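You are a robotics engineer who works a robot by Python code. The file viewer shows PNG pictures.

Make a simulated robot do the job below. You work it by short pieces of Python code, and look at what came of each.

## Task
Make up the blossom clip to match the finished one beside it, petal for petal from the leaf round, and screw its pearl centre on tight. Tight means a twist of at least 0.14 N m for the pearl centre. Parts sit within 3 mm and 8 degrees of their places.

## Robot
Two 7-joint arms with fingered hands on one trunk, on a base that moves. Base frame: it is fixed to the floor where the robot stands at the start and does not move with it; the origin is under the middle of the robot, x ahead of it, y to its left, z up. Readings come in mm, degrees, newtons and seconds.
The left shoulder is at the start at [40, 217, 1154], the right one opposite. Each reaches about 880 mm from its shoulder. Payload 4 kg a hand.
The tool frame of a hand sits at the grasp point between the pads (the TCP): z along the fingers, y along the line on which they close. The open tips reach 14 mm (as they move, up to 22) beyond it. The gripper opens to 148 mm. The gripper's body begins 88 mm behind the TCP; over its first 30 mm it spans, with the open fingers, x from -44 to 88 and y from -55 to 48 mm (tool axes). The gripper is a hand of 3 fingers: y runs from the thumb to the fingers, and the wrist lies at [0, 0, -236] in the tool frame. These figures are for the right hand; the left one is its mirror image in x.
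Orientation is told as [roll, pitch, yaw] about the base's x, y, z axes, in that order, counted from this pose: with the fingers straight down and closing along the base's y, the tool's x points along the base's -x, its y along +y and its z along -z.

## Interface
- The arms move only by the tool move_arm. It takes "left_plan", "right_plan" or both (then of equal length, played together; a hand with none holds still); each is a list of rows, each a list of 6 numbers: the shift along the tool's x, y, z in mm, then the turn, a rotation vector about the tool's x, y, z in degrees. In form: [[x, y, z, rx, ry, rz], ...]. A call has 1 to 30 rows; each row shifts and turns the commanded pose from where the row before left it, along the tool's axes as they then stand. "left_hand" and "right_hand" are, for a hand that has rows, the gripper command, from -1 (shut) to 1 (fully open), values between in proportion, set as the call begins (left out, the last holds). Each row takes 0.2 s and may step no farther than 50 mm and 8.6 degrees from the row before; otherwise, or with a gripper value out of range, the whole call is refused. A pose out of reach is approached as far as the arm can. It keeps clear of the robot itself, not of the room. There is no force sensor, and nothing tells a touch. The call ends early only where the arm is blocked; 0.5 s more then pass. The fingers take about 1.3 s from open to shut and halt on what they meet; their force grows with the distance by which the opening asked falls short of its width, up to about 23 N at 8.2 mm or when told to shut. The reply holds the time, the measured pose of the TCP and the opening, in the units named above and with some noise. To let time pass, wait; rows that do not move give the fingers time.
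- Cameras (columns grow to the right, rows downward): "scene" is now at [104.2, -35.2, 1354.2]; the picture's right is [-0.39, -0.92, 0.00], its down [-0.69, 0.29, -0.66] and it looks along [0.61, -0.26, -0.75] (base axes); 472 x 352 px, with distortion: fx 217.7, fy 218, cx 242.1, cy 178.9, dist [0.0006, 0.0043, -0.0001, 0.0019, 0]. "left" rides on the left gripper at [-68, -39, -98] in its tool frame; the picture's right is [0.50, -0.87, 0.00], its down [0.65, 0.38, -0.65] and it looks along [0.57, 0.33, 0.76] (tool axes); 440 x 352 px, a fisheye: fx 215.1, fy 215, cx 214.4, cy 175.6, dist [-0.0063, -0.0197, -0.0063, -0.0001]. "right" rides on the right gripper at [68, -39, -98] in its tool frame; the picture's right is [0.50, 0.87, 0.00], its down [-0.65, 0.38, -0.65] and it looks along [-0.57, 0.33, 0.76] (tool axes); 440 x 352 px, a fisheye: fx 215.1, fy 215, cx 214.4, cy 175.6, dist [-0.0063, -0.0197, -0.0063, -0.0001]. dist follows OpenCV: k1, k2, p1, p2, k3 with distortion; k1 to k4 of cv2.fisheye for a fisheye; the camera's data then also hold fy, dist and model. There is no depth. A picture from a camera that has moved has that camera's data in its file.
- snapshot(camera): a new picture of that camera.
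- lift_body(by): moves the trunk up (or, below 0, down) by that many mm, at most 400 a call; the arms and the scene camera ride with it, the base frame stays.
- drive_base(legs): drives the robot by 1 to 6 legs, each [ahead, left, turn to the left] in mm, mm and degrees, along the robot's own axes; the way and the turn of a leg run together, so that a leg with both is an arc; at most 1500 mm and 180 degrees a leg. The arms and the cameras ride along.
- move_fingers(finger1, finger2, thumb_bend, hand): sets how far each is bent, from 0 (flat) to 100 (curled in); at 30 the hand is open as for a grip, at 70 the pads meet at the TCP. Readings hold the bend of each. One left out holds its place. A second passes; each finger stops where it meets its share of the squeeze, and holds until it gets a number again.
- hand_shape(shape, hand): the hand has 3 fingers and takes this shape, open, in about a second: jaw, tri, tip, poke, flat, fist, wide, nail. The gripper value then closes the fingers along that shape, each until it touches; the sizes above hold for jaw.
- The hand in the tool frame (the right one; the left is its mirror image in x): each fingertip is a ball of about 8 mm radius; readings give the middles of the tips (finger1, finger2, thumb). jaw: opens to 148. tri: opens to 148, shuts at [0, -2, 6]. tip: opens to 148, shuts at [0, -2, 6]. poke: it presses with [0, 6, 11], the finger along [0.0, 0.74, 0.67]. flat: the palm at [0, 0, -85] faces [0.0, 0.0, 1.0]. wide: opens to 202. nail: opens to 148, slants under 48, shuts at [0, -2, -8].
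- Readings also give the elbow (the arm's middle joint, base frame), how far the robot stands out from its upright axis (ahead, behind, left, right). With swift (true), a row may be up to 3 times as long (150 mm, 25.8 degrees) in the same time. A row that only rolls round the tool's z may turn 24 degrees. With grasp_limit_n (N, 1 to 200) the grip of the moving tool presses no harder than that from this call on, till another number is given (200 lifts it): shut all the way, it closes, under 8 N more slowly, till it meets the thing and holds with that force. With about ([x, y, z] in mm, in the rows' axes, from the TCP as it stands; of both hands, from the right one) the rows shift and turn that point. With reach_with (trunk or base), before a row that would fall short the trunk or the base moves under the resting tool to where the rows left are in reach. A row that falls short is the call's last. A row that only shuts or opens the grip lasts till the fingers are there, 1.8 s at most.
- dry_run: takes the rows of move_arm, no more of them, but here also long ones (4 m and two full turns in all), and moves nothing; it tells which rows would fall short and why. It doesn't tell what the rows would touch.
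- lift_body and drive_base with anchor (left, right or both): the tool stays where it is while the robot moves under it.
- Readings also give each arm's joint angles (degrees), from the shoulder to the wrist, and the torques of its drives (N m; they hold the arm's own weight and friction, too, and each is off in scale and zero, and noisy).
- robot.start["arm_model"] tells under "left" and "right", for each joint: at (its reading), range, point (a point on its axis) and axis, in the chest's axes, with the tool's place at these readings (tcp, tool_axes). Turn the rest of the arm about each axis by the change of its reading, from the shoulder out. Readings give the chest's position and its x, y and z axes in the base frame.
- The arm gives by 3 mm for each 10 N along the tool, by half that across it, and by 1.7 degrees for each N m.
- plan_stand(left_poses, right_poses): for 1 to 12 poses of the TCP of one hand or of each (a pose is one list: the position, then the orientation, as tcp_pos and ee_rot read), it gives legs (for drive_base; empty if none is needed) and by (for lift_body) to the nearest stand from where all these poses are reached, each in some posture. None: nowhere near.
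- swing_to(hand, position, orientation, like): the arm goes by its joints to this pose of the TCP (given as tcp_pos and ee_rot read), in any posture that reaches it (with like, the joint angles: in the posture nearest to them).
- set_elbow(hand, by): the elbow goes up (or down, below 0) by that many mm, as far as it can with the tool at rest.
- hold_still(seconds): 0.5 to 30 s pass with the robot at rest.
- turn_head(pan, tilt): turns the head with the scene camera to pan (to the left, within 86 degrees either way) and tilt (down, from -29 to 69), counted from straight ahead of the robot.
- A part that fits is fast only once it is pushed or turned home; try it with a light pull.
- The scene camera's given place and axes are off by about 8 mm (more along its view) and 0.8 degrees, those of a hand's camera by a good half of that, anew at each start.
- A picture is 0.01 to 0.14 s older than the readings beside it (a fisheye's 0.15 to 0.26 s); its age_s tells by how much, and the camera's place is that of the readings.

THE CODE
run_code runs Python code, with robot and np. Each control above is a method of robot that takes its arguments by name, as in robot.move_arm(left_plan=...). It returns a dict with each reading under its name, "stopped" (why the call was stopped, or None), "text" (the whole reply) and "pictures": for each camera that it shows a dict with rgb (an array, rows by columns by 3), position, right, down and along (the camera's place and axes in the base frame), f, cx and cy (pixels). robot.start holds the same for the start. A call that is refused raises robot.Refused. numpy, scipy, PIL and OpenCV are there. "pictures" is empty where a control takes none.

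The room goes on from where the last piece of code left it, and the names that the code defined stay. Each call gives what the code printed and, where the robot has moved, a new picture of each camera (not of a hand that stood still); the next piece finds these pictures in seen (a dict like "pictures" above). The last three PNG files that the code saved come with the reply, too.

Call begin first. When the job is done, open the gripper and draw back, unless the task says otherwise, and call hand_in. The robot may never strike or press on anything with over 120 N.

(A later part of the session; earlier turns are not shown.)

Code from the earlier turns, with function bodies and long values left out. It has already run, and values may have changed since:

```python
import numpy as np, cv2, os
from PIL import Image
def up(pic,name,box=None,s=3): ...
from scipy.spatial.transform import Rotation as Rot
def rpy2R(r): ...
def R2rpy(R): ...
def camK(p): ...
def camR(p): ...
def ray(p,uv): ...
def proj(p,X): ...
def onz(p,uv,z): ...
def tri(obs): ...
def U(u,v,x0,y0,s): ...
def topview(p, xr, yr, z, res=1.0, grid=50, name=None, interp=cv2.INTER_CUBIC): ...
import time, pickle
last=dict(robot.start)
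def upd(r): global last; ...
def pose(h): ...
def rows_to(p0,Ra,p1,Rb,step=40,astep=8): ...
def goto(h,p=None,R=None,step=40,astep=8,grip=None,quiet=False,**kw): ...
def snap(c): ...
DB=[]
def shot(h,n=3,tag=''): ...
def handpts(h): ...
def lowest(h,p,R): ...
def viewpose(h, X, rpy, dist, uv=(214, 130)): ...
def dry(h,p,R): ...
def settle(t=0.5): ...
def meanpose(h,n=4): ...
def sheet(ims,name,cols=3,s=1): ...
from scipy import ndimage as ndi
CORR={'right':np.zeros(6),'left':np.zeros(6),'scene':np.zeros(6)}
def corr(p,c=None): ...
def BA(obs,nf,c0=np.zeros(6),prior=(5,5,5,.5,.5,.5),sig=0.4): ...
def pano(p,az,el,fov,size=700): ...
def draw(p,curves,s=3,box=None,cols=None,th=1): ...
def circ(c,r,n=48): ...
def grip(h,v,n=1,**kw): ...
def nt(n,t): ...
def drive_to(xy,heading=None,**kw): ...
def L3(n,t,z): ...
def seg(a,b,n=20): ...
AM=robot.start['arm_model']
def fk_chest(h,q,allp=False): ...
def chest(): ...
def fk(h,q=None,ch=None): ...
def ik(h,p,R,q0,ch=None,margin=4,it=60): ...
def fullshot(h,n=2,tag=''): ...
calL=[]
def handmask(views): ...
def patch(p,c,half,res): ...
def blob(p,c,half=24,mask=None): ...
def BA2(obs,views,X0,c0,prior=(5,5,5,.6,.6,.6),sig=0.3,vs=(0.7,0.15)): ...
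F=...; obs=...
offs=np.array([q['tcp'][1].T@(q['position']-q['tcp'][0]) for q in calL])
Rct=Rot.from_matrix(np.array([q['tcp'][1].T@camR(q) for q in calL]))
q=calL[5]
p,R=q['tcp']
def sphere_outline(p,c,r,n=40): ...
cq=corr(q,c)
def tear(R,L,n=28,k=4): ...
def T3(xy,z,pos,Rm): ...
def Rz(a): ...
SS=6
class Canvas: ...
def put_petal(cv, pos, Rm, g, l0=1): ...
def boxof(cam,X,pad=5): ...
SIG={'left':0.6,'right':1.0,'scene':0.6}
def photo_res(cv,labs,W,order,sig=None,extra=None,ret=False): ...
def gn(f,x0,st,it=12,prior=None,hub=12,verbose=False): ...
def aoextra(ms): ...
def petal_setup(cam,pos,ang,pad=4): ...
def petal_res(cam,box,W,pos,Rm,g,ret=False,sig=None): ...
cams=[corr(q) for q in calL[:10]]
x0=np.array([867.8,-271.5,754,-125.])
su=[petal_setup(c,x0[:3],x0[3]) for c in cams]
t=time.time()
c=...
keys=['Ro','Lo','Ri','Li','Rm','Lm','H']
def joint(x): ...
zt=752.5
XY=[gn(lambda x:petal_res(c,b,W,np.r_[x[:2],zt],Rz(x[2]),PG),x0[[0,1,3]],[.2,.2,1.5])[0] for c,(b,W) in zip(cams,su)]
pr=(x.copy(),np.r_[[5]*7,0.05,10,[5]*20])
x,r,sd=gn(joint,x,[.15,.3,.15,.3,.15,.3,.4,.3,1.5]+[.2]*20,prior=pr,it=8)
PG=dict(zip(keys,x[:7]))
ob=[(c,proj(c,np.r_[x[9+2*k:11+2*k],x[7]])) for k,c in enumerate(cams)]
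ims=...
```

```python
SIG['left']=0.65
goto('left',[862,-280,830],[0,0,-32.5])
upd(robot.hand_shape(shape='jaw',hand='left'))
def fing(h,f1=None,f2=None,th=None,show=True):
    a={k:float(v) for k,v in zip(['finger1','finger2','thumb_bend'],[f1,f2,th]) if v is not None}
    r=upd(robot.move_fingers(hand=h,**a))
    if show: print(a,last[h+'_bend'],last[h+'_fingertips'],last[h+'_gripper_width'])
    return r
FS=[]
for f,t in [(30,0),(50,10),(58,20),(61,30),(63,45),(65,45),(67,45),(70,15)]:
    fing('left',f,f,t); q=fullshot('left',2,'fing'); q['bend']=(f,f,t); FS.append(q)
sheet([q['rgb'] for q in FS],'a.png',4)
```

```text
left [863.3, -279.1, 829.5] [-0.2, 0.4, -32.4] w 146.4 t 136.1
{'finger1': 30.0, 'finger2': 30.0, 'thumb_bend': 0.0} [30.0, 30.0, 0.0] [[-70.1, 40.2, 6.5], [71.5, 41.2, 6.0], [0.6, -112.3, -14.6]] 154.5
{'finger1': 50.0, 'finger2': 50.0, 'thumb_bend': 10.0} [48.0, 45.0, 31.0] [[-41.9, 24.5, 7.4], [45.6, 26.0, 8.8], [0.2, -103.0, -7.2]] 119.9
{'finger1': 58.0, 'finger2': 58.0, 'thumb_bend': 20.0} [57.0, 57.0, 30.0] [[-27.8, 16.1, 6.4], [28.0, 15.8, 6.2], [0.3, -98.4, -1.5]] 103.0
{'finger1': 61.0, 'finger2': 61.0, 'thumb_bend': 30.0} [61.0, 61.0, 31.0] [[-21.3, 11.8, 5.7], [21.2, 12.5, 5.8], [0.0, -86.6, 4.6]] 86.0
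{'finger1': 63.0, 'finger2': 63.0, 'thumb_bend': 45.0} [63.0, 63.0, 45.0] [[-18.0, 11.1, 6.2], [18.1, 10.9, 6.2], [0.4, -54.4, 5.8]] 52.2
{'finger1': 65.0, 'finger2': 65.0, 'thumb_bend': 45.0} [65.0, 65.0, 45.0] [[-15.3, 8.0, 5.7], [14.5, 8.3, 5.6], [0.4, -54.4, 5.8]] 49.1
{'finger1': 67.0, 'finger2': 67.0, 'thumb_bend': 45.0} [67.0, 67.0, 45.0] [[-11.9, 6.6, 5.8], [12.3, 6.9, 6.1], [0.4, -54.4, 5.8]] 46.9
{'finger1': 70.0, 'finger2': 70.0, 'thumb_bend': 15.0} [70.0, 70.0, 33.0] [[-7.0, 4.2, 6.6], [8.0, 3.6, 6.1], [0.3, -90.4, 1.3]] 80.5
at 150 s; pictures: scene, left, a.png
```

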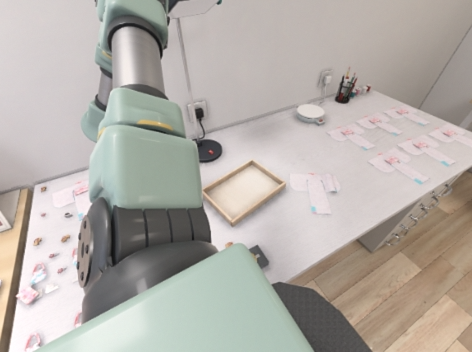

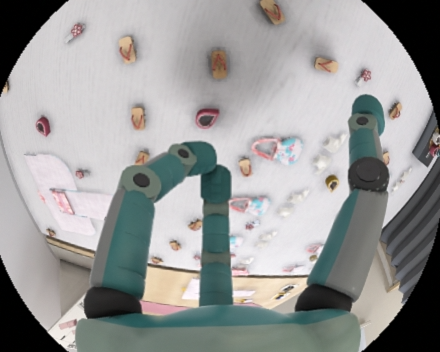

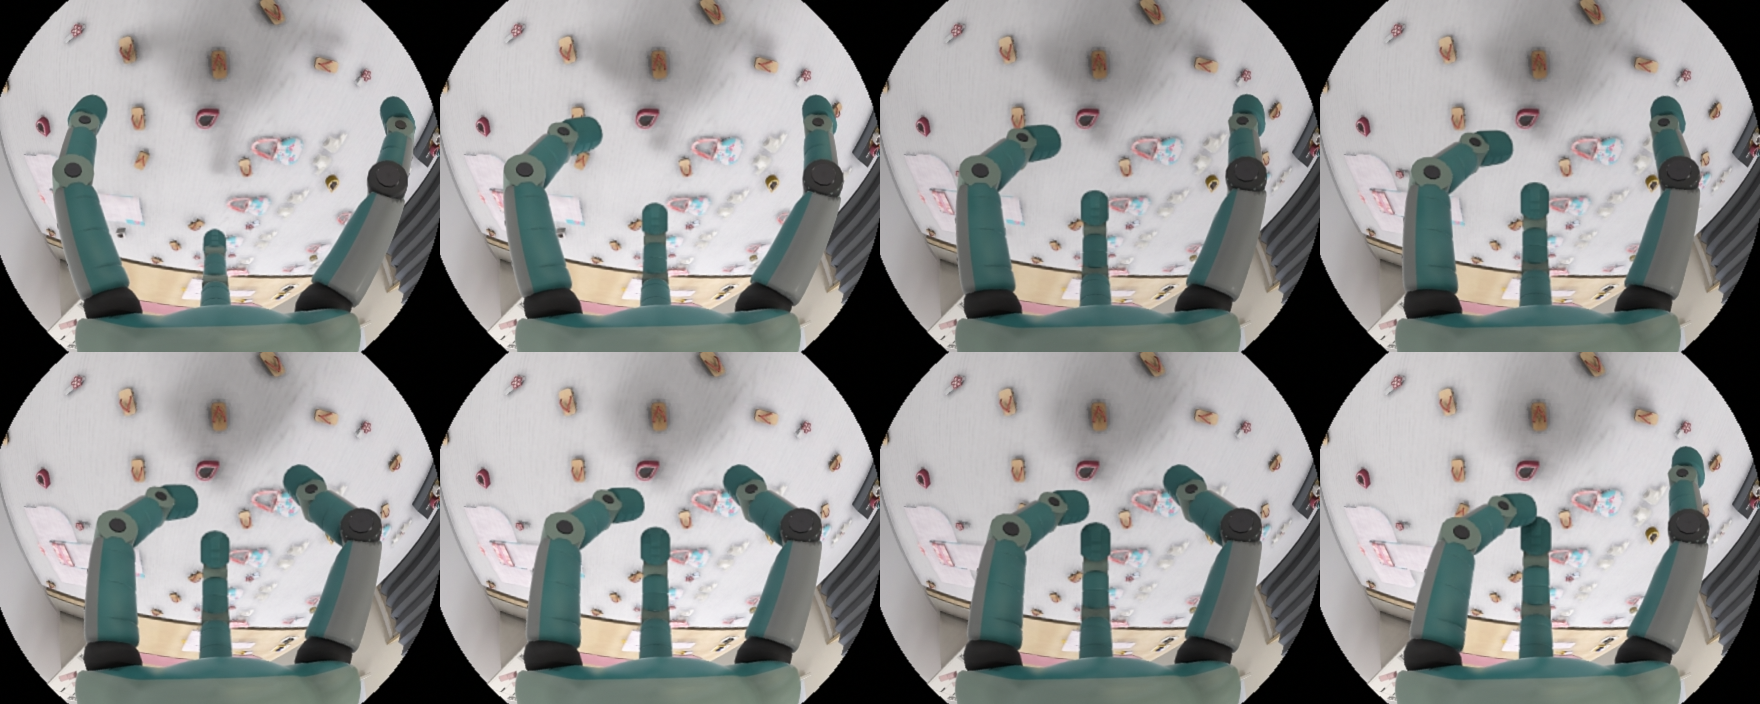

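```python
def mkRct(h):
    s=1 if h=='right' else -1
    al=np.array([-s*0.5668,0.3272,0.7561]); al/=np.linalg.norm(al); ri=np.array([0.5,s*np.sqrt(.75),0]); ri-=al*(ri@al); ri/=np.linalg.norm(ri)
    return np.stack([ri,np.cross(al,ri),al],1)
RCT={h:mkRct(h) for h in ['left','right']}
OFF={'left':np.array([-68,-39.26,-98.]),'right':np.array([68,-39.26,-98.])}
def orth(R): U_,_,V_=np.linalg.svd(R); return U_@V_
def tool(q):
    R=orth(camR(q))@RCT[q['cam']].T; return q['position']-R@OFF[q['cam']],R
def tipxyz(b,k,h='left'):
    a=8.4+1.8*(70-b); s=(-1 if k==0 else 1)*(1 if h=='left' else -1)
    return np.array([s*0.866*a,0.5*a,6]) if k<2 else np.array([0,-a,6])
ims=[]
for q in FS[2:8]:
    p,R=tool(q); cq=corr(q)
    ims.append(draw(cq,[sphere_outline(cq,p+R@tipxyz(q['bend'][k],k),8) for k in range(2)],5,(130,110,260,220)))
    print(p,R2rpy(R))
sheet(ims,'a.png',3)
```

```text
[ 863.16 -281.04  829.46] [ -0.14   0.3  -32.56]
[ 863.16 -281.04  829.46] [ -0.14   0.3  -32.56]
[ 863.16 -281.04  829.46] [ -0.14   0.3  -32.56]
[ 863.16 -281.04  829.46] [ -0.14   0.3  -32.56]
[ 863.16 -281.04  829.46] [ -0.14   0.3  -32.56]
[ 863.16 -281.04  829.46] [ -0.14   0.3  -32.56]
at 150 s; pictures: a.png
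```

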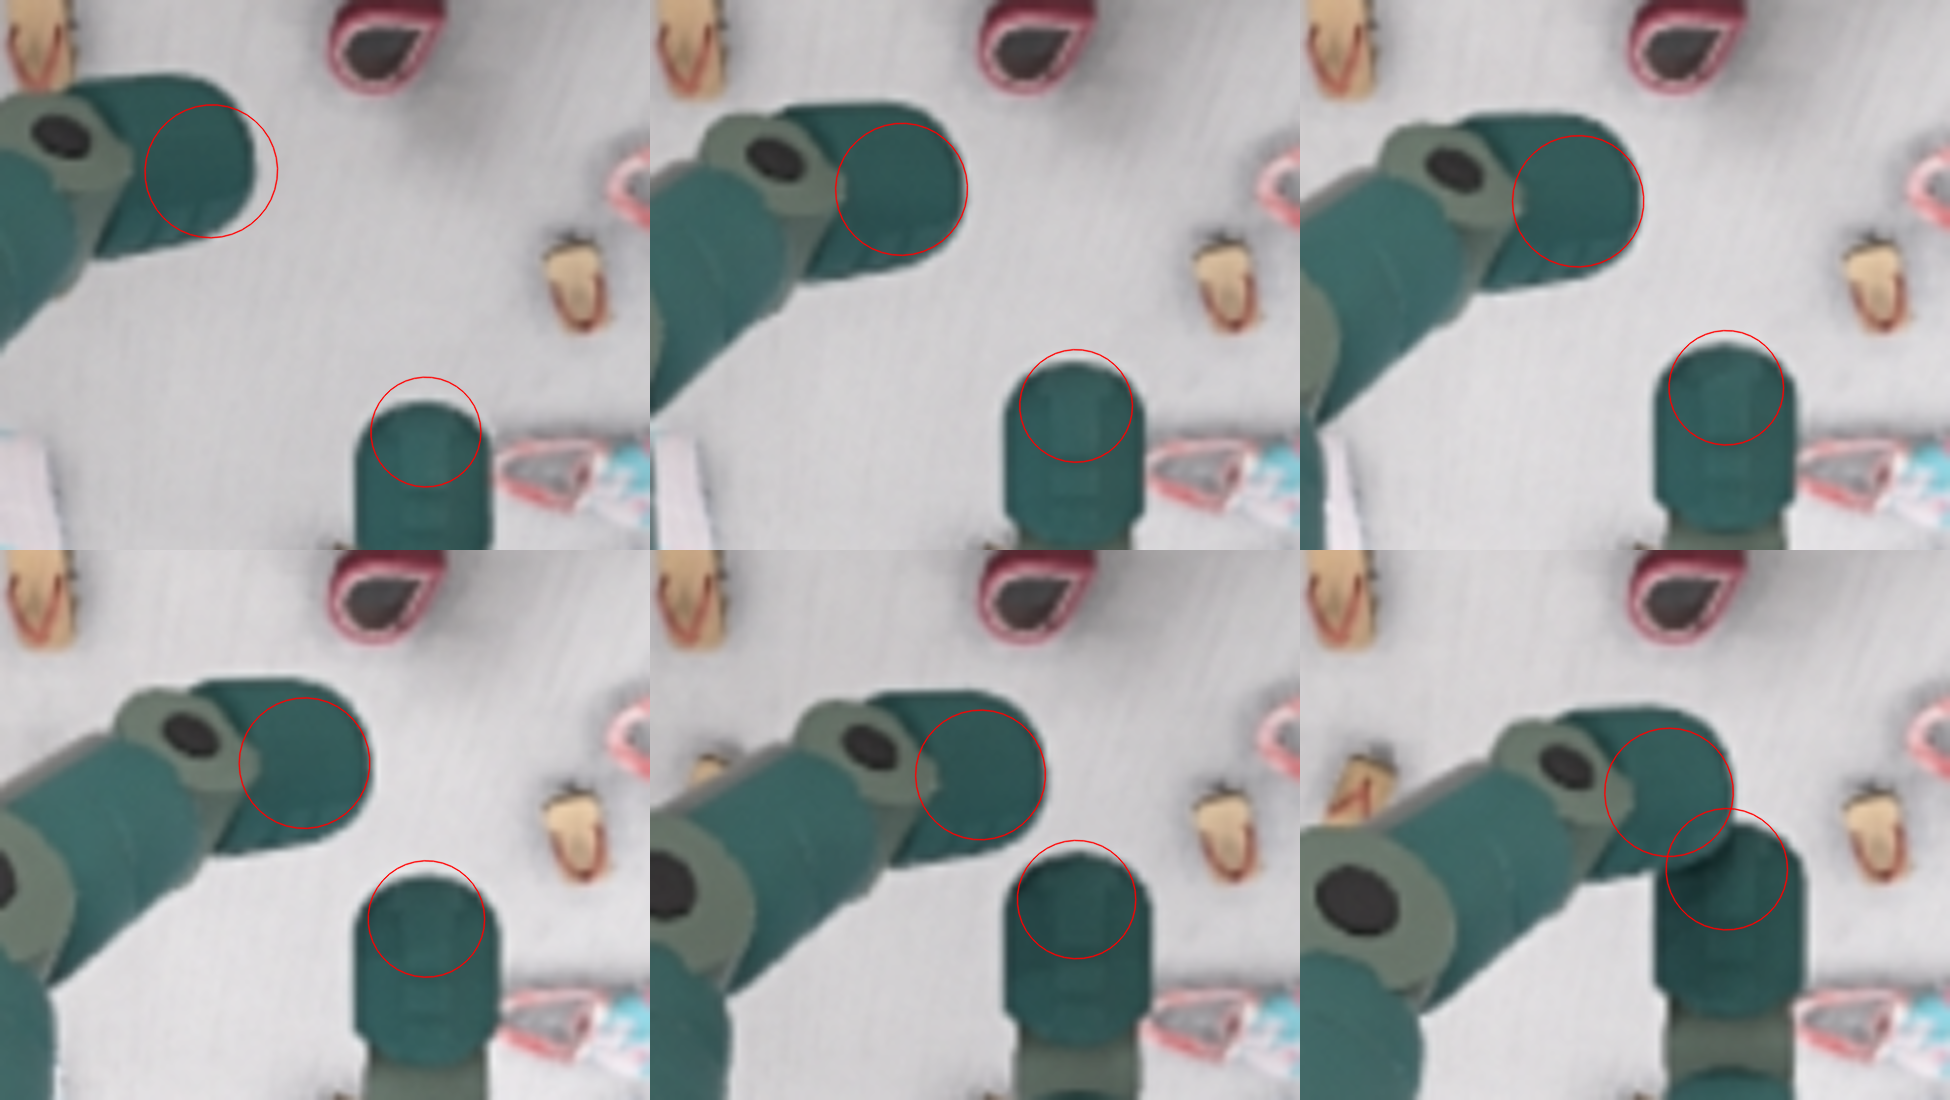

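```python
CP={}
def upd(r):
    global last
    last={**last,**r}
    for k,v in (r.get('pictures') or {}).items():
        v['cam']=k; CP[k]=v
    if r.get('stopped'): print('STOPPED:',r['stopped'])
    return r
def cur(h,fresh=True):
    if fresh: snap(h)
    return tool(CP[h])
def mv(h,p=None,R=None,d=None,step=25,astep=8,fresh=True,show=True,**kw):
    p0,Ra=cur(h,fresh)
    p=p0 if p is None else np.array(p,float)
    if d is not None: p=p+np.array(d,float)
    if R is None: R=Ra
    R=np.array(R,float)
    if R.shape==(3,): R=rpy2R(R)
    rows=rows_to(p0,Ra,p,R,step,astep)
    while rows:
        r=upd(robot.move_arm(**{h+'_plan':rows[:30]},**kw)); rows=rows[30:]
        if r.get('stopped'): break
    p1,R1=cur(h,False)
    if show: print('mv',p1,R2rpy(R1),'err',p1-p)
    return r
def rel(h,d,n=1,rv=(0,0,0),**kw):
    # d in base axes
    _,R=cur(h,False); dd=R.T@np.array(d,float)/n
    return upd(robot.move_arm(**{h+'_plan':[list(map(float,np.r_[dd,np.array(rv)/n]))]*n},**kw))
ZT=742.5
def fingmask(q,box,grow=2):
    im=q['rgb'][box[1]:box[3],box[0]:box[2]].astype(float)
    m=(im[...,1]>im[...,0]*1.25+3)&(im[...,1]>im[...,2]*0.93)
    return ndi.binary_dilation(ndi.binary_opening(m),iterations=grow)
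def fit_petal(q,xy,ang,z=None,search=False,usemask=True):
    c=corr(q); z=ZT+PG['H'] if z is None else z
    x=np.r_[xy,ang]
    if search:
        b,W=petal_setup(c,np.r_[xy,z],ang,pad=12); 
        if usemask: W=W&~fingmask(q,b)
        best=min((((petal_res(c,b,W,np.r_[xy[0]+dx,xy[1]+dy,z],Rz(a),PG))**2).mean(),xy[0]+dx,xy[1]+dy,a) for dx in (-6,-3,0,3,6) for dy in (-6,-3,0,3,6) for a in (range(0,360,30) if search==2 else [ang]))
        x=np.array(best[1:])
    for k in range(2):
        b,W=petal_setup(c,np.r_[x[:2],z],x[2])
        if usemask: W=W&~fingmask(q,b)
        x,r,sd=gn(lambda x:petal_res(c,b,W,np.r_[x[:2],z],Rz(x[2]),PG),x,[.2,.2,1.5])
    return x,r
def pet_curves(pos,Rm):
    cl=lambda a:np.r_[a,a[:1]]
    return [cl(T3(tear(PG['Ro'],PG['Lo']),0,pos,Rm)),cl(T3(tear(PG['Ri'],PG['Li']),0,pos,Rm)),cl(T3(tear(PG['Ro'],PG['Lo']),-PG['H'],pos,Rm))]
def show_petal(q,x,z=None,s=8,pad=25):
    c=corr(q); pos=np.r_[x[:2],ZT+PG['H'] if z is None else z]; cs=pet_curves(pos,Rz(x[2]))
    return draw(c,cs,s,boxof(c,np.concatenate(cs),pad),cols=[(0,255,0),(0,255,0),(255,255,0)])
YG=8.0
def grasp_pose(x,z):
    R=rpy2R([0,0,x[2]+90]); return np.r_[x[:2],z]-R@np.array([0,YG,0]),R
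fing('left',59,59,20)
x=np.array([868.6,-271.4,-122.5])
for z in (785,766):
    mv('left',*grasp_pose(x,z)); q=fullshot('left'); x,r=fit_petal(q,x[:2],x[2]); print(x,r,tool(q)[0],last['left_tcp_pos'])
Image.fromarray(show_petal(q,x)).save('a.png')
```

```text
{'finger1': 59.0, 'finger2': 59.0, 'thumb_bend': 20.0} [59.0, 59.0, 24.0] [[-25.4, 12.8, 6.7], [23.7, 14.5, 5.4], [0.6, -98.8, -2.1]] 100.6
mv [ 863.16 -281.04  829.46] [ -0.14   0.3  -32.56] err [-1.14 -2.9  44.46]
[ 869.03 -271.36 -120.96] 9.009351706947204 [ 864.56 -277.03  785.26] [863.6, -276.5, 784.5]
mv [ 864.56 -277.03  785.26] [  0.05  -0.15 -32.63] err [-0.36  1.18 19.26]
[ 867.45 -272.18 -122.  ] 9.740809238598915 [ 863.13 -277.95  764.11] [865.0, -277.2, 766.1]
at 154 s; pictures: scene, left, a.png
```

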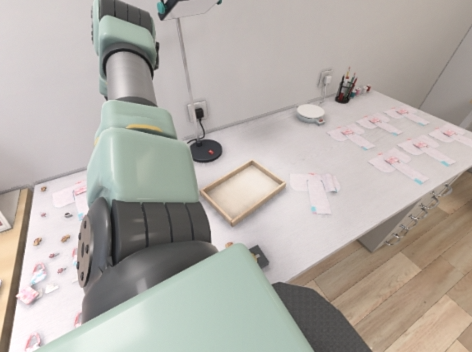

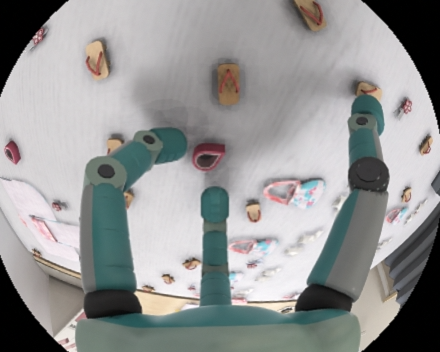

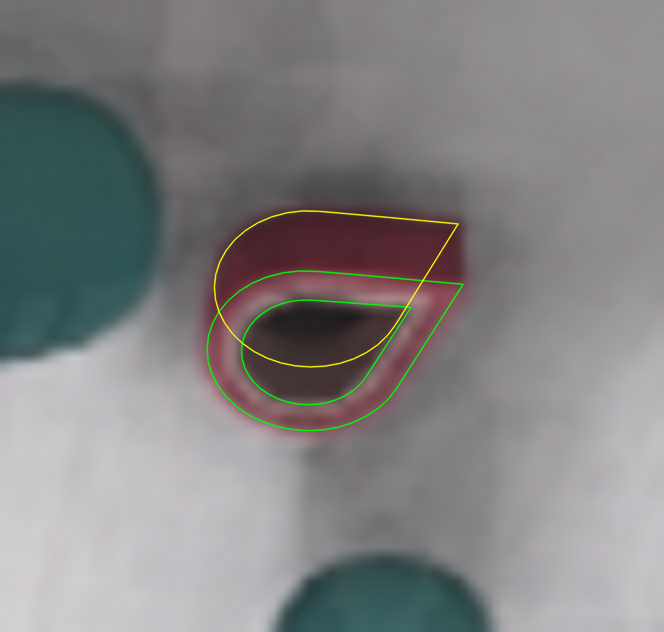

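```python
def withtool(q,p,R):
    q=dict(q); q['position']=p+R@OFF[q['cam']]; q['right'],q['down'],q['along']=(R@RCT[q['cam']]).T; return q
pc=np.array([864.9,-278.2,766.]); Rc=rpy2R([0,0,-32.5]); log=[]
for d in [(0,0,4),(2,0,0),(0,2,0),(-2,0,0),(0,-2,0),(0,0,-1),(0.5,0,0),(0,0,-1),(-0.5,0,0),(0,0,-2)]:
    upd(robot.move_arm(left_plan=[list(map(float,np.r_[Rc.T@np.array(d),0,0,0]))])); pc=pc+d
    q=fullshot('left',1)
    xs=[fit_petal(withtool(q,*pp),x[:2],x[2])[0] for pp in [(pc,Rc),tool(q),q['tcp'],q['fk']]] if False else [fit_petal(withtool(q,*pp),x[:2],x[2])[0] for pp in [(pc,Rc),tool(q),q['tcp']]]
    log.append(np.concatenate(xs)); print(pc,'cam',tool(q)[0]-pc,R2rpy(tool(q)[1]),'tcp',q['tcp'][0]-pc,'fk',q['fk'][0]-pc,'|',log[-1])
print(np.mean(log,0),np.std(log,0))
```

```text
[ 864.9 -278.2  770. ] cam [-0.44  1.47 -1.76] [ -0.06   0.07 -30.9 ] tcp [-1.4  0.7 -0.8] fk [-0.84  2.72 -0.3 ] | [ 869.1  -270.69 -123.31  868.98 -270.41 -121.8   867.67 -270.48 -120.8 ]
[ 866.9 -278.2  770. ] cam [-0.16  0.27  0.58] [  0.07   0.11 -30.84] tcp [-0.7 -0.2 -1.5] fk [-1.54  3.38  0.01] | [ 869.16 -270.83 -123.19  868.59 -270.09 -121.48  868.74 -272.02 -121.42]
[ 866.9 -276.2  770. ] cam [ 0.33 -0.62 -0.38] [ -0.08   0.06 -30.8 ] tcp [-0.5  1.   0.2] fk [-0.31  3.51 -0.13] | [ 868.25 -271.23 -123.4   868.53 -272.09 -122.24  867.41 -269.98 -121.98]
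[ 864.9 -276.2  770. ] cam [-0.42 -0.63  0.79] [ -0.04   0.02 -30.76] tcp [-1.   0.9  0.4] fk [-1.44  3.29 -0.06] | [ 868.77 -270.62 -123.73  867.97 -270.59 -121.8   867.53 -269.23 -122.27]
[ 864.9 -278.2  770. ] cam [-1.38 -0.6   0.2 ] [ -0.07   0.04 -30.83] tcp [-0.9  1.   1.8] fk [-1.13  2.91  0.31] | [ 868.46 -270.78 -122.76  866.81 -271.18 -120.95  867.71 -271.88 -123.17]
[ 864.9 -278.2  769. ] cam [-0.33 -0.56 -0.65] [  0.     0.13 -30.77] tcp [-0.6 -0.2  0.4] fk [-0.4   2.52  0.37] | [ 868.63 -269.89 -122.61  868.14 -270.82 -120.01  867.58 -269.63 -120.58]
[ 865.4 -278.2  769. ] cam [-0.72 -0.56 -0.65] [  0.01   0.13 -30.77] tcp [-1.1 -0.2  0.4] fk [-0.9   2.52  0.37] | [ 869.14 -269.9  -121.86  868.34 -270.83 -120.6   867.54 -269.8  -120.86]
[ 865.4 -278.2  768. ] cam [-1.18  0.41  0.52] [  0.09   0.13 -30.83] tcp [-1.  -0.2  1.7] fk [-0.72  2.86  0.36] | [ 868.95 -271.04 -122.35  867.36 -270.13 -121.15  867.08 -269.9  -120.48]
[ 864.9 -278.2  768. ] cam [-0.88 -0.1   0.11] [  0.09   0.13 -30.83] tcp [-0.6 -0.6  1.3] fk [-0.88  3.1   0.26] | [ 868.4  -270.67 -122.75  867.29 -270.47 -121.03  867.09 -270.19 -120.64]
[ 864.9 -278.2  766. ] cam [-0.58 -0.94 -1.48] [  0.07   0.15 -30.78] tcp [-1.1  0.1 -0.3] fk [-0.22  2.09 -0.05] | [ 868.67 -270.   -122.93  868.33 -271.89 -121.28  867.31 -270.   -121.3 ]
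[ 868.75 -270.56 -122.89  868.03 -270.85 -121.23  867.57 -270.31 -121.35] [0.31 0.45 0.52 0.64 0.65 0.61 0.44 0.88 0.83]
at 165 s; pictures: scene
```

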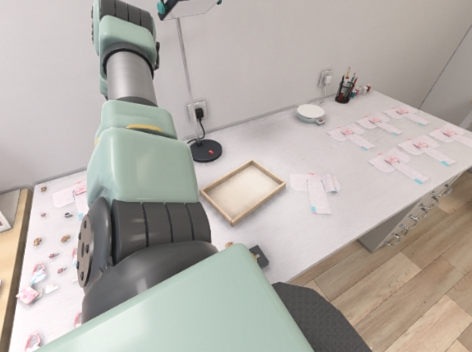

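```python
def tealarea(q,box):
    im=q['rgb'][box[1]:box[3],box[0]:box[2]].astype(float)
    w=np.clip(((im[...,1]-im[...,0])/(im[...,1]+im[...,0]+1)-0.03)/0.2,0,1)
    v,u=np.mgrid[0:w.shape[0],0:w.shape[1]]
    return np.array([w.sum(),(w*u).sum()/w.sum(),(w*v).sum()/w.sum()])
rel('left',[0,0,-5]); pc=pc+[0,0,-5]
for k in range(6):
    if k: rel('left',[0,0,-1]); pc=pc+[0,0,-1]
    q=fullshot('left',1)
    xx=fit_petal(withtool(q,pc,Rc),x[:2],x[2])[0]
    print(pc[2],'cam %.1f tcp %.1f fk %.2f'%(tool(q)[0][2],q['tcp'][0][2],q['fk'][0][2]),xx,tealarea(q,(155,120,192,170)),tealarea(q,(195,180,235,215)),last['left_joint torques'],last['left_fingertips'][:2])
```

```text
761.0 cam 759.7 tcp 760.8 fk 761.23 [ 868.59 -270.65 -123.79] [849.75  15.3   24.18] [682.49  19.45  21.67] [0.2, 14.85, -1.34, -4.68, 0.02, 0.22, -0.08] [[-25.4, 12.8, 6.7], [25.6, 14.1, 6.7]]
760.0 cam 759.6 tcp 759.3 fk 759.71 [ 868.68 -269.94 -123.88] [851.95  15.33  24.17] [680.81  19.42  21.68] [-0.04, 15.72, -1.31, -3.96, 0.05, 0.18, -0.28] [[-25.4, 12.8, 6.7], [25.6, 14.1, 6.7]]
759.0 cam 758.7 tcp 758.2 fk 758.94 [ 868.61 -270.9  -123.16] [851.32  15.34  24.14] [683.95  19.43  21.65] [-0.29, 15.07, -0.92, -3.74, 0.01, 0.2, -0.19] [[-25.4, 12.8, 6.7], [25.6, 14.1, 6.7]]
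758.0 cam 758.3 tcp 759.2 fk 758.43 [ 868.5  -270.49 -122.79] [853.69  15.36  24.13] [685.82  19.43  21.6 ] [0.59, 16.51, -0.73, -4.03, 0.04, 0.25, -0.17] [[-25.4, 12.8, 6.7], [25.6, 14.1, 6.7]]
757.0 cam 756.5 tcp 756.6 fk 757.21 [ 868.6  -270.86 -123.56] [850.66  15.34  24.15] [684.53  19.42  21.62] [0.25, 15.48, -1.66, -3.89, 0.05, 0.18, -0.11] [[-25.4, 12.8, 6.7], [25.6, 14.1, 6.7]]
756.0 cam 756.1 tcp 756.2 fk 756.90 [ 868.92 -270.95 -122.39] [852.45  15.36  24.15] [684.81  19.44  21.59] [0.22, 14.89, -1.42, -4.03, 0.06, 0.1, -0.25] [[-25.4, 12.8, 6.7], [25.6, 14.1, 6.7]]
at 171 s; pictures: scene, left
```

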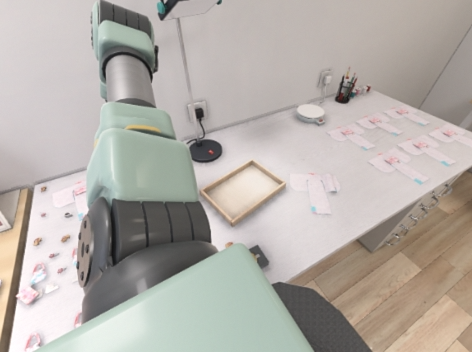

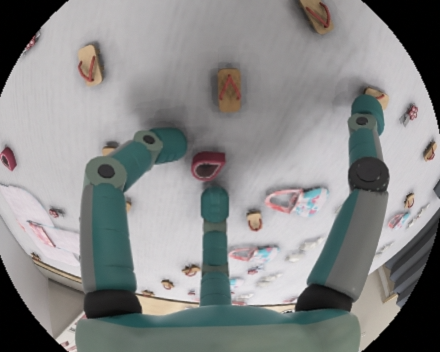

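```python
base=np.r_[tealarea(q,(155,120,192,170)),tealarea(q,(195,180,235,215))]
for k in range(6):
    rel('left',[0,0,-0.7]); pc=pc+[0,0,-0.7]
    q=fullshot('left',1)
    xx=fit_petal(withtool(q,pc,Rc),x[:2],x[2])[0]
    a=np.r_[tealarea(q,(155,120,192,170)),tealarea(q,(195,180,235,215))]-base
    print('%.1f cam %.1f tcp %.1f fk %.2f'%(pc[2],tool(q)[0][2],q['tcp'][0][2],q['fk'][0][2]),xx,a,last['left_joint torques'],last['left_fingertips'][:2])
    if np.abs(a[[1,2,4,5]]).max()>0.2: break
```

```text
755.3 cam 754.2 tcp 756.0 fk 755.33 [ 869.06 -270.06 -124.05] [-1.66  0.01 -0.02 -1.95  0.02  0.06] [-0.03, 16.0, -1.26, -4.43, 0.0, 0.19, -0.28] [[-25.4, 12.8, 6.7], [25.6, 14.1, 6.7]]
754.6 cam 755.4 tcp 756.1 fk 755.02 [ 868.98 -271.08 -123.53] [6.53 0.09 0.01 1.94 0.04 0.02] [0.14, 15.91, -1.77, -3.38, 0.01, 0.15, -0.16] [[-25.4, 12.8, 6.7], [25.6, 14.1, 6.7]]
753.9 cam 755.4 tcp 756.2 fk 755.52 [ 869.22 -271.53 -122.81] [12.09 -0.08  0.01 21.93 -0.   -0.37] [-0.53, 14.7, -0.05, -4.5, -0.05, 0.46, -0.17] [[-24.6, 13.5, 6.1], [24.7, 14.2, 5.5]]
at 174 s; pictures: scene
```

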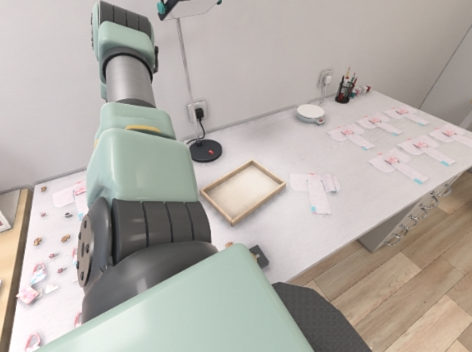

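```python
rel('left',[0,0,1.8]); pc=pc+[0,0,1.8]
ims=[]
for b in (62,63.3,64.3,65.3):
    fing('left',b,b); q=fullshot('left',1)
    xx,r=fit_petal(withtool(q,pc,Rc),x[:2],x[2]); print(xx,r,tealarea(q,(155,120,200,160)),tealarea(q,(195,180,235,215)))
    ims.append(q['rgb'][120:220,150:260])
sheet(ims,'a.png',2,5)
```

```text
{'finger1': 62.0, 'finger2': 62.0} [62.0, 62.0, 30.0] [[-19.9, 11.0, 6.5], [20.2, 12.4, 5.8], [0.4, -97.5, -2.0]] 96.6
[ 868.19 -270.86 -121.88] 11.775270860708122 [776.8   22.92  25.84] [824.36  19.39  18.63]
{'finger1': 63.3, 'finger2': 63.3} [63.0, 63.0, 30.0] [[-18.2, 9.6, 5.7], [19.2, 11.1, 6.2], [0.4, -97.5, -2.0]] 95.5
[ 868.04 -270.99 -122.72] 10.076739439380804 [762.18  25.02  26.86] [848.61  19.75  17.88]
{'finger1': 64.3, 'finger2': 64.3} [64.0, 64.0, 30.0] [[-15.7, 9.4, 6.1], [16.8, 10.2, 5.7], [0.4, -97.5, -2.0]] 93.7
[ 867.84 -271.43 -122.33] 12.755286714189113 [734.42  26.47  27.7 ] [854.87  19.83  16.87]
{'finger1': 65.3, 'finger2': 65.3} [65.0, 65.0, 30.0] [[-14.6, 8.2, 5.7], [14.9, 7.8, 5.9], [0.4, -97.5, -2.0]] 92.5
[ 867.24 -272.85 -122.19] 9.972378264963892 [703.48  26.66  27.99] [850.17  20.36  15.37]
at 181 s; pictures: scene, left, a.png
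```

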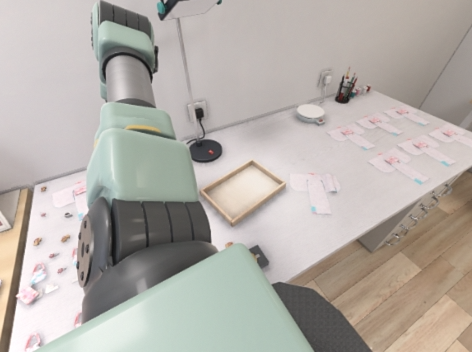

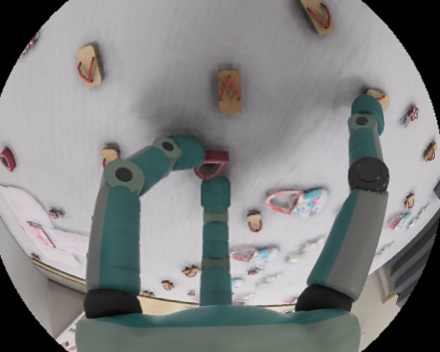

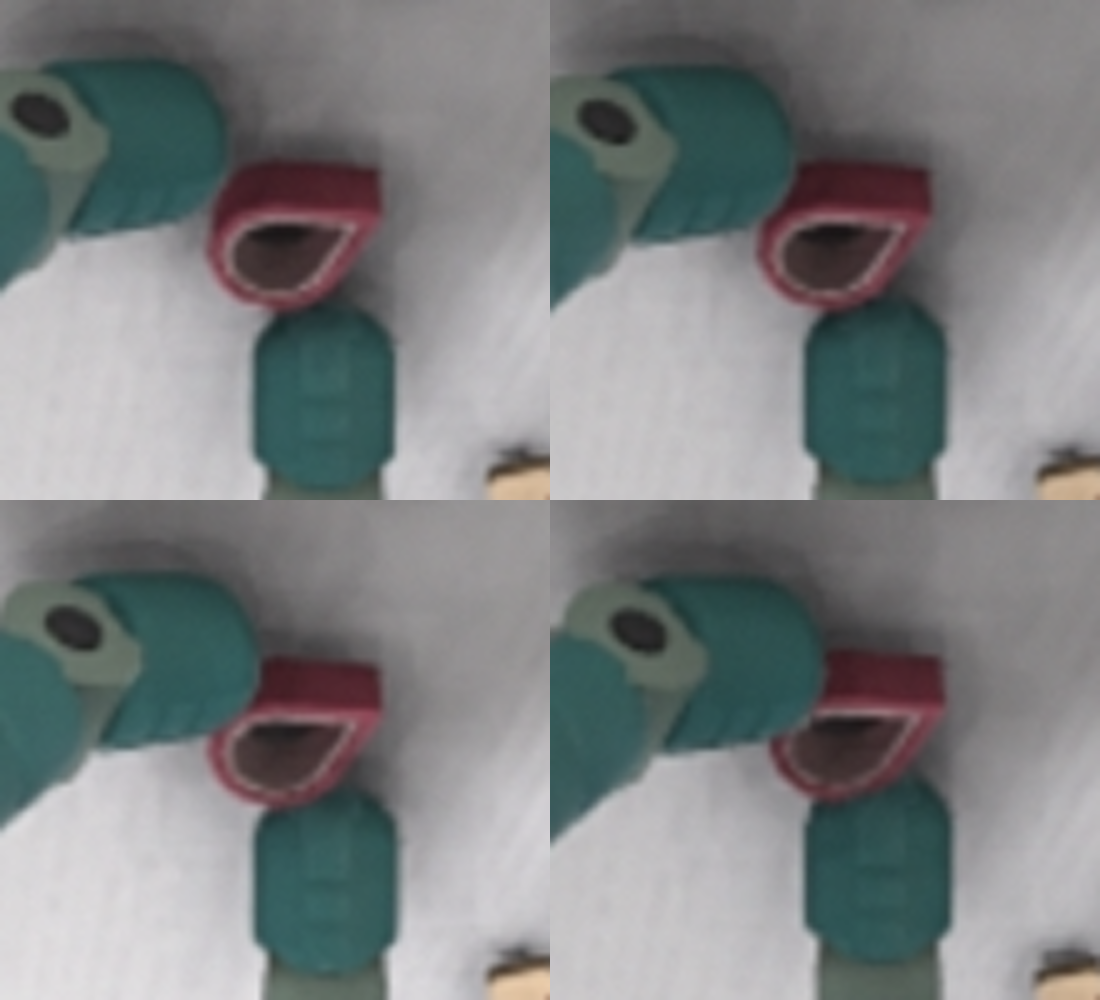

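```python
q0=q
rel('left',[0,0,16],n=4); pc=pc+[0,0,16]
q=fullshot('left',3)
def toolcam(q):
    # the camera in the tool frame
    return corr(withtool(q,np.zeros(3),np.eye(3)))
FL=np.diag([1.,-1,-1])
def held_R(a): return Rot.from_euler('xyz',[a[0],a[1],0],degrees=True).as_matrix()@Rz(a[2])@FL
def fit_held(q,x0,prior=(3,3,0.3,10,10,10),mask=None):
    c=toolcam(q); x=np.array(x0,float); o=tear(PG['Ro'],PG['Lo'])
    for k in range(2):
        X=np.r_[T3(o,0,x[:3],held_R(x[3:])),T3(o,-PG['H'],x[:3],held_R(x[3:]))]
        b=boxof(c,X,7); cv=Canvas(c,b); cv.put(1,X,True)
        W=ndi.binary_dilation(cv.masks([1],0.5)[0]>0.3,iterations=3)&~(fingmask(q,b,1) if mask is None else mask[b[1]:b[3],b[0]:b[2]])
        x,r,sd=gn(lambda x:petal_res(c,b,W,x[:3],held_R(x[3:]),PG),x,[.2,.2,.3,2,2,1.5],prior=(np.array(x0,float),prior))
    return x,r,sd
def show_held(q,x,s=8):
    c=toolcam(q); cs=pet_curves(x[:3],held_R(x[3:]))
    return draw(c,cs,s,(170,125,255,205),cols=[(0,255,0),(0,255,0),(255,255,0)])
xh0=fit_held(q0,[0,6.5,4.3,0,0,-90],prior=(3,3,0.05,10,10,10)); xh=fit_held(q,[0,6.5,4.3,0,0,-90],prior=(3,3,0.05,10,10,10)); print(xh0,xh)
sheet([show_held(q0,xh0[0]),show_held(q,xh[0])],'a.png',2)
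```

```text
(array([  0.9 ,   5.86,   4.26,   3.74,   0.9 , -93.57]), np.float64(10.205043772470342), array([0.08, 0.07, 0.09, 0.79, 0.71, 0.58])) (array([  0.97,   5.89,   4.14,  -1.  ,   0.13, -91.15]), np.float64(9.991218321031408), array([0.08, 0.06, 0.09, 0.55, 0.57, 0.5 ]))
at 183 s; pictures: scene, left, a.png
```

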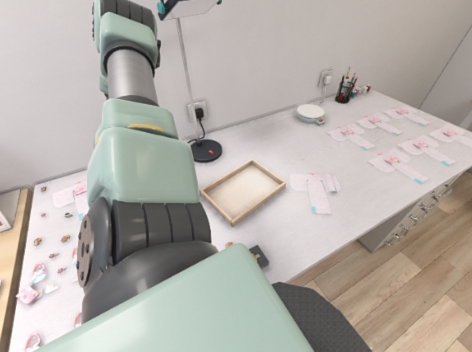

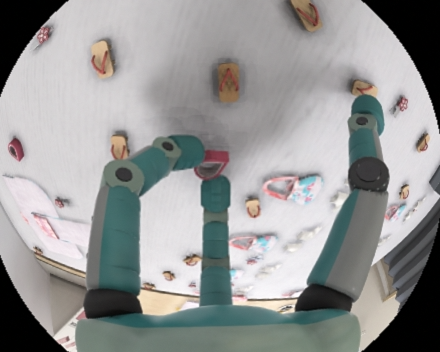

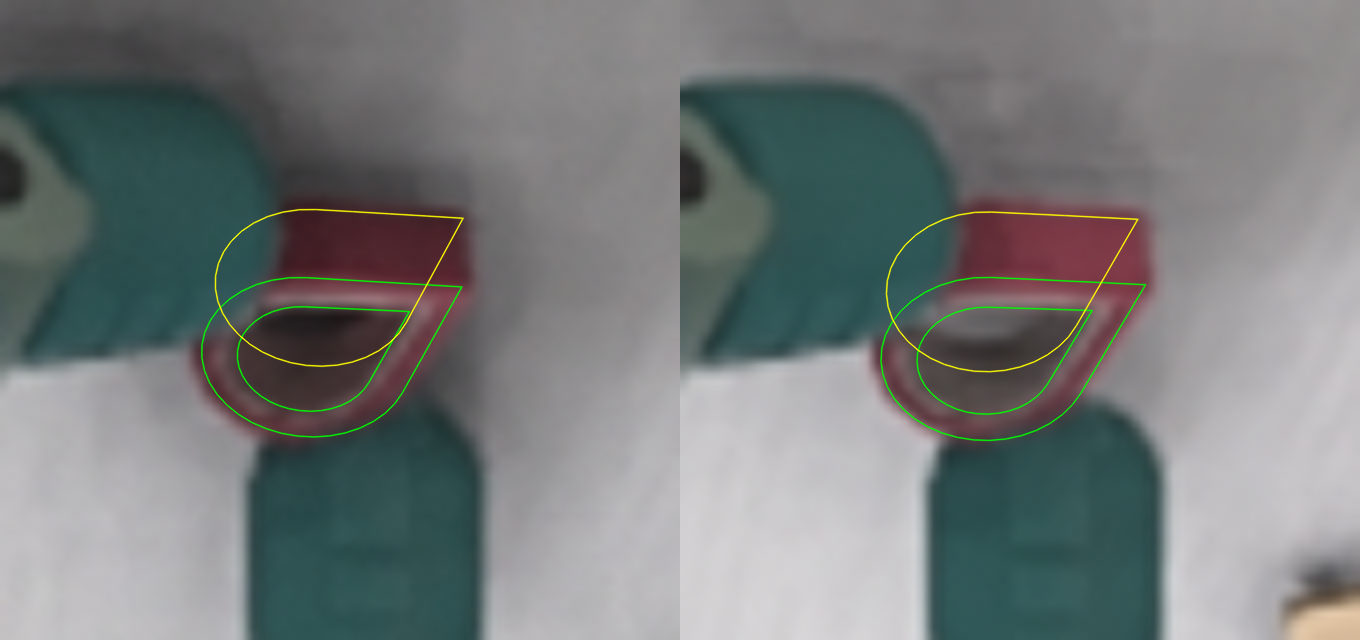

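```python
# commanded-pose tracking with an averaged estimate
EST={}
def est_reset(h):
    snap(h); p1,R1=tool(CP[h]); p2,R2=pose(h); EST[h]=[(p1+p2)/2,R1,2.]
def est_meas(h):
    p1,R1=tool(CP[h]); p2,R2=pose(h); e=EST[h]
    e[0]=(e[0]*e[2]+p1+p2)/(e[2]+2); e[2]=min(e[2]+2,14)
    e[1]=e[1]@Rot.from_rotvec(0.6*Rot.from_matrix(e[1].T@R1).as_rotvec()).as_matrix()
def go(h,p=None,R=None,d=None,step=25,astep=8,show=True,**kw):
    p0,Ra,w=EST[h]
    p=p0 if p is None else np.array(p,float)
    if d is not None: p=p+np.array(d,float)
    if R is None: R=Ra
    R=np.array(R,float)
    if R.shape==(3,): R=rpy2R(R)
    rows=rows_to(p0,Ra,p,R,step,astep); bad=False
    while rows:
        r=upd(robot.move_arm(**{h+'_plan':rows[:30]},**kw)); rows=rows[30:]
        if r.get('stopped'): bad=True; break
    dist=np.linalg.norm(p-p0)+2*np.degrees(Rot.from_matrix(Ra.T@R).magnitude())
    EST[h]=[p,R,1/(1/w+min(dist/100,1.5)**2+0.02)]
    if bad or np.linalg.norm(pose(h)[0]-p)>5:
        print('!! off target',pose(h)[0]-p, r['text'][:300] if bad else ''); est_reset(h)
    else:
        snap(h); est_meas(h)
    if show: print('go',h,EST[h][0],R2rpy(EST[h][1]),'j',last[h+'_joint angles'])
    return r
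def eshot(h,n=2,tag='',wait=True):
    q=fullshot(h,n,tag) if wait else shot(h,n,tag)
    q['raw']=tool(q); e=withtool(q,EST[h][0],EST[h][1]); DB[q['id']]=e; return e
est_reset('left')
fing('left',None,None,0)
go('left',d=[0,0,65])
ST=[L3(470,870,0),L3(410,870,0),L3(470,810,0),L3(410,810,0)]
p=ST[0]+[0,0,835]; print(dry('left',p,EST['left'][1])['text'][:100])
go('left',p); go('left',ST[0]+[0,0,775])
q=eshot('left'); print(fit_held(q,xh[0],prior=(3,3,0.05,10,10,10)))
```

```text
{'thumb_bend': 0.0} [65.0, 67.0, 13.0] [[-15.6, 6.7, 4.0], [13.3, 6.2, 5.1], [-0.1, -118.7, -19.3]] 112.9
go left [ 865.43 -278.51  836.99] [ -0.07   0.09 -30.75] j [-33.7, 124.1, -86.3, 108.9, 57.8, 38.7, 153.7]
left hand would fall short: row 1 (row 1: joint 2, 5 at its end (1 is at the shoulder); short by 138
!! off target [ 50.17 127.66   1.  ] 
go left [ 740.21 -581.88  835.54] [ -0.63   0.34 -30.69] j [-42.5, 146.7, -31.1, 129.6, 146.6, 2.0, 123.2]
!! off target [ 47.77 113.96  52.5 ] 
go left [ 736.65 -595.28  827.12] [ -1.06   0.21 -30.76] j [-45.0, 147.3, -28.5, 128.6, 147.4, 2.7, 124.1]
(array([ -0.03,   4.46,   4.06,   0.91,  -0.78, -93.6 ]), np.float64(12.691378983721002), array([0.1 , 0.08, 0.11, 0.51, 0.44, 0.44]))
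at 191 s; pictures: scene, left
```

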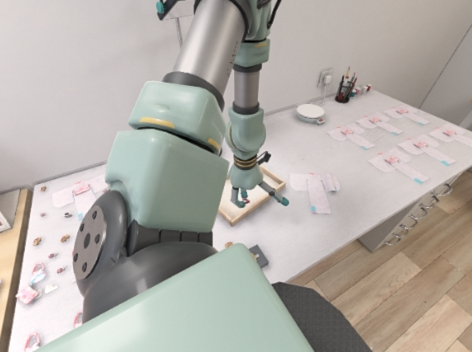

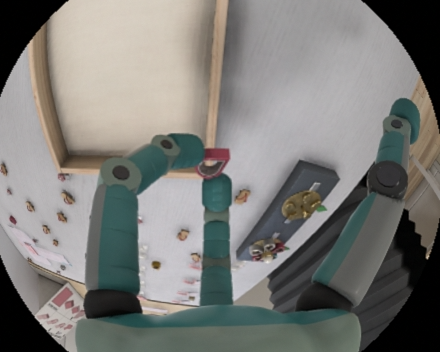

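```python
print(last['left_elbow'],last['chest position'])
def manifold(h,p,R,q0,sgn,n=80,ch=None,margin=1):
    q=np.array(q0,float); out=[]; prev=None
    rg=np.array(AM[h]['range'])
    for k in range(n):
        pp,RR,pts,axs=fk_chest(h,q,True); J=np.r_[np.cross(axs,pp-pts).T,200*axs.T]
        v=np.linalg.svd(J)[2][-1]
        if prev is None: v=v*sgn*np.sign(v[0])
        elif v@prev<0: v=-v
        prev=v; qn=q+8*v
        if (qn<rg[:,0]).any() or (qn>rg[:,1]).any(): break
        q,e,el=ik(h,p,R,qn,ch,margin=0)
        out.append(np.r_[q,e,el])
    return np.array(out)
def allik(h,p,R,n=40,ch=None,margin=6):
    rg=np.array(AM[h]['range']); rs=np.random.RandomState(0); sols=[]
    for k in range(n):
        q,e,el=ik(h,p,R,rs.uniform(rg[:,0],rg[:,1]),ch,margin=margin)
        if e<0.5: sols.append(np.r_[q,el])
    return np.array(sorted(sols,key=lambda s:s[0]))
p,R=fk('left')
for s in (1,-1): print(s); print(manifold('left',p,R,last['left_joint angles'],s)[::3].round(0))
print(allik('left',ST[0]+[0,0,760],R).round(0))
```

```text
[721.3, -579.1, 1344.6] [243.6, -422.6, 1149.7]
1
[]
-1
[]
[[  18.   48.  -18.  114.  108. -138. -141.  747. -441.  920.]
 [  20.   52.  -24.  114.  105. -130. -144.  763. -440.  941.]
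 [  26.   58.  -34.  114. -158.  119.  -47.  782. -441.  973.]
 [  26.   58.  -34.  114. -158.  119.  -47.  782. -441.  973.]
 [  26.   58.  -35.  114. -158.  118.  -46.  783. -441.  974.]
 [  26.   58.  -35.  114. -158.  118.  -46.  783. -441.  974.]
 [  32.   62.  -44.  114.  101. -111. -148.  795. -445.  998.]
 [  78.   67. -106.  114.   96.  -79. -152.  819. -483. 1108.]
 [  93.  -17.  125.  114.   85.   69. -164.  469. -770. 1151.]
 [  93.  -17.  125.  114.  -58.  -69.   54.  469. -770. 1151.]
 [  96.  -15.  130.  114.  -61.  -63.   51.  483. -769. 1169.]
 [ 101.   61. -138.  114. -118.   61.   -7.  812. -518. 1166.]
 [ 103.   60. -141.  114.   95.  -59. -154.  809. -524. 1173.]
 [ 103.   60. -141.  114. -117.   59.   -6.  809. -524. 1173.]
 [ 103.   -7.  141.  114.  -69.  -48.   43.  524. -760. 1212.]
 [ 103.   60. -141.  114. -117.   59.   -6.  809. -524. 1173.]
 [ 103.   -7.  141.  114.   86.   48. -162.  524. -760. 1212.]]
at 191 s; pictures: none, as the robot has not moved
```

```python
def okdry(h,p,R):
    p0,Ra,_=EST[h]; rows=rows_to(p0,Ra,np.array(p,float),R,45,8)
    if len(rows)>30: rows=[list(map(float,np.r_[Ra.T@(p-p0),Rot.from_matrix(Ra.T@R).as_rotvec(degrees=True)]))]
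    t=robot.dry_run(**{h+'_plan':rows})['text']
    return t.startswith('every'),t
_go=go
def go(h,p=None,R=None,d=None,check=None,**kw):
    p0,Ra,w=EST[h]; pp=p0 if p is None else np.array(p,float)
    if d is not None: pp=pp+np.array(d,float)
    RR=Ra if R is None else np.array(R,float)
    if RR.shape==(3,): RR=rpy2R(RR)
    big=np.linalg.norm(pp-p0)>25 or Rot.from_matrix(Ra.T@RR).magnitude()>0.1
    if check or (check is None and big):
        ok,t=okdry(h,pp,RR)
        if not ok: raise RuntimeError('dry run: '+t[:400])
    return _go(h,pp,RR,**kw)
go('left',[860,-380,850],[0,0,-31])
p,R=fk('left')
for s in (1,-1): print(s); print(manifold('left',p,R,last['left_joint angles'],s)[::3].round(0))
```

```text
go left [ 860.05 -379.72  849.02] [ -0.07   0.14 -30.87] j [2.6, 126.5, -76.9, 114.9, 139.0, -21.1, 103.3]
1
[[   6.  126.  -78.  115.  134.  -23.  108.    0.  764. -314. 1339.]
 [  18.  125.  -81.  115.  122.  -32.  122.    0.  759. -275. 1325.]
 [  33.  124.  -85.  115.  116.  -44.  132.    0.  752. -232. 1298.]
 [  50.  123.  -91.  115.  113.  -58.  140.    0.  743. -192. 1260.]
 [  67.  124.  -96.  115.  112.  -73.  145.    0.  734. -162. 1214.]
 [  84.  125. -101.  115.  112.  -88.  151.    0.  724. -144. 1161.]
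 [ 100.  128. -105.  115.  115. -105.  156.    0.  714. -138. 1105.]
 [ 115.  130. -107.  115.  119. -122.  163.    0.  706. -145. 1051.]
 [ 127.  133. -108.  115.  125. -139.  172.    0.  700. -161. 1005.]]
-1
[[  -0.  127.  -76.  115.  144.  -19.   98.    0.  766. -333. 1344.]
 [  -6.  128.  -75.  115.  160.  -16.   82.    0.  769. -356. 1347.]]
at 194 s; pictures: scene, left
```

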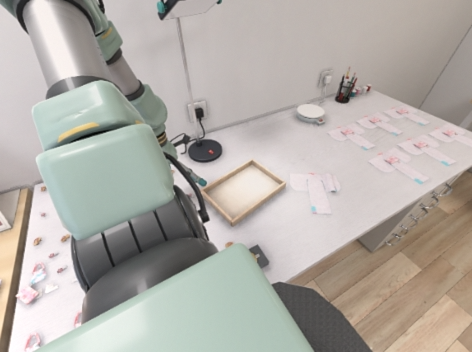

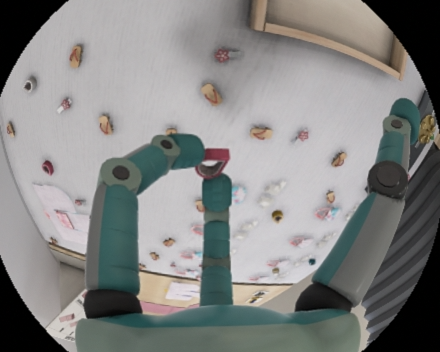

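```python
go('left',R=[0,0,-110])
r=upd(robot.set_elbow(hand='left',by=-200)); print(last['left_joint angles'],last['left_elbow'],last['left_tcp_pos'])
est_reset('left')
print(okdry('left',ST[0]+[0,0,835],rpy2R([0,0,-110])))
q=eshot('left'); print(fit_held(q,xh[0],prior=(3,3,0.05,10,10,10)))
```

```text
go left [ 859.16 -380.75  848.02] [  -0.13    0.06 -110.02] j [23.9, 124.1, -82.4, 115.1, 118.1, -37.3, 48.9]
[89.5, 126.7, -97.7, 115.9, 117.3, -99.6, 76.1] [716.1, -141.7, 1123.1] [858.5, -380.2, 849.8]
(True, 'every row is in reach\nleft fingertips at the last pose, as now bent (base frame): [[689.0, -726.0, 832.0], [698.0, -698.0, 831.0], [577.0, -667.0, 854.0]]')
(array([ -0.37,   4.37,   3.82,   0.96,   0.21, -94.25]), np.float64(15.529044774543054), array([0.1 , 0.08, 0.13, 0.43, 0.39, 0.42]))
at 199 s; pictures: scene, left
```

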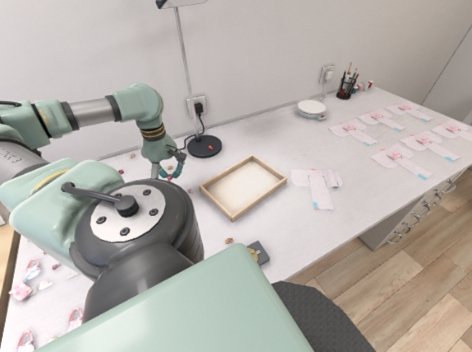

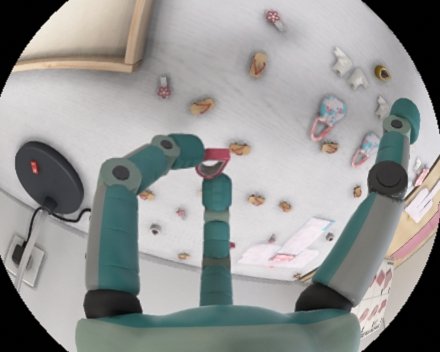

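```python
go('left',ST[0]+[0,0,835],[0,0,-110]); go('left',ST[0]+[0,0,775],[0,0,-110]); go('left',ST[0]+[0,0,760],[0,0,-110])
q=eshot('left'); xh=fit_held(q,xh[0],prior=(3,3,0.05,10,10,10)); print(xh, last['chest position'])
```

```text
go left [ 687.43 -708.51  834.66] [   0.09   -0.15 -110.15] j [84.6, 70.9, -96.9, 120.5, 111.1, -96.2, 135.2]
go left [ 689.27 -709.22  775.16] [  -0.02    0.01 -110.14] j [75.9, 68.6, -98.8, 116.0, 100.1, -86.4, 131.0]
go left [ 688.85 -708.94  759.39] [   0.02    0.02 -109.87] j [72.7, 67.4, -99.4, 114.0, 96.4, -82.8, 130.3]
(array([ -0.16,   4.28,   4.  ,  -0.27,  -0.97, -92.64]), np.float64(10.286095658409504), array([0.07, 0.06, 0.09, 0.65, 0.55, 0.59])) [244.7, -422.0, 1155.6]
at 205 s; pictures: scene, left
```

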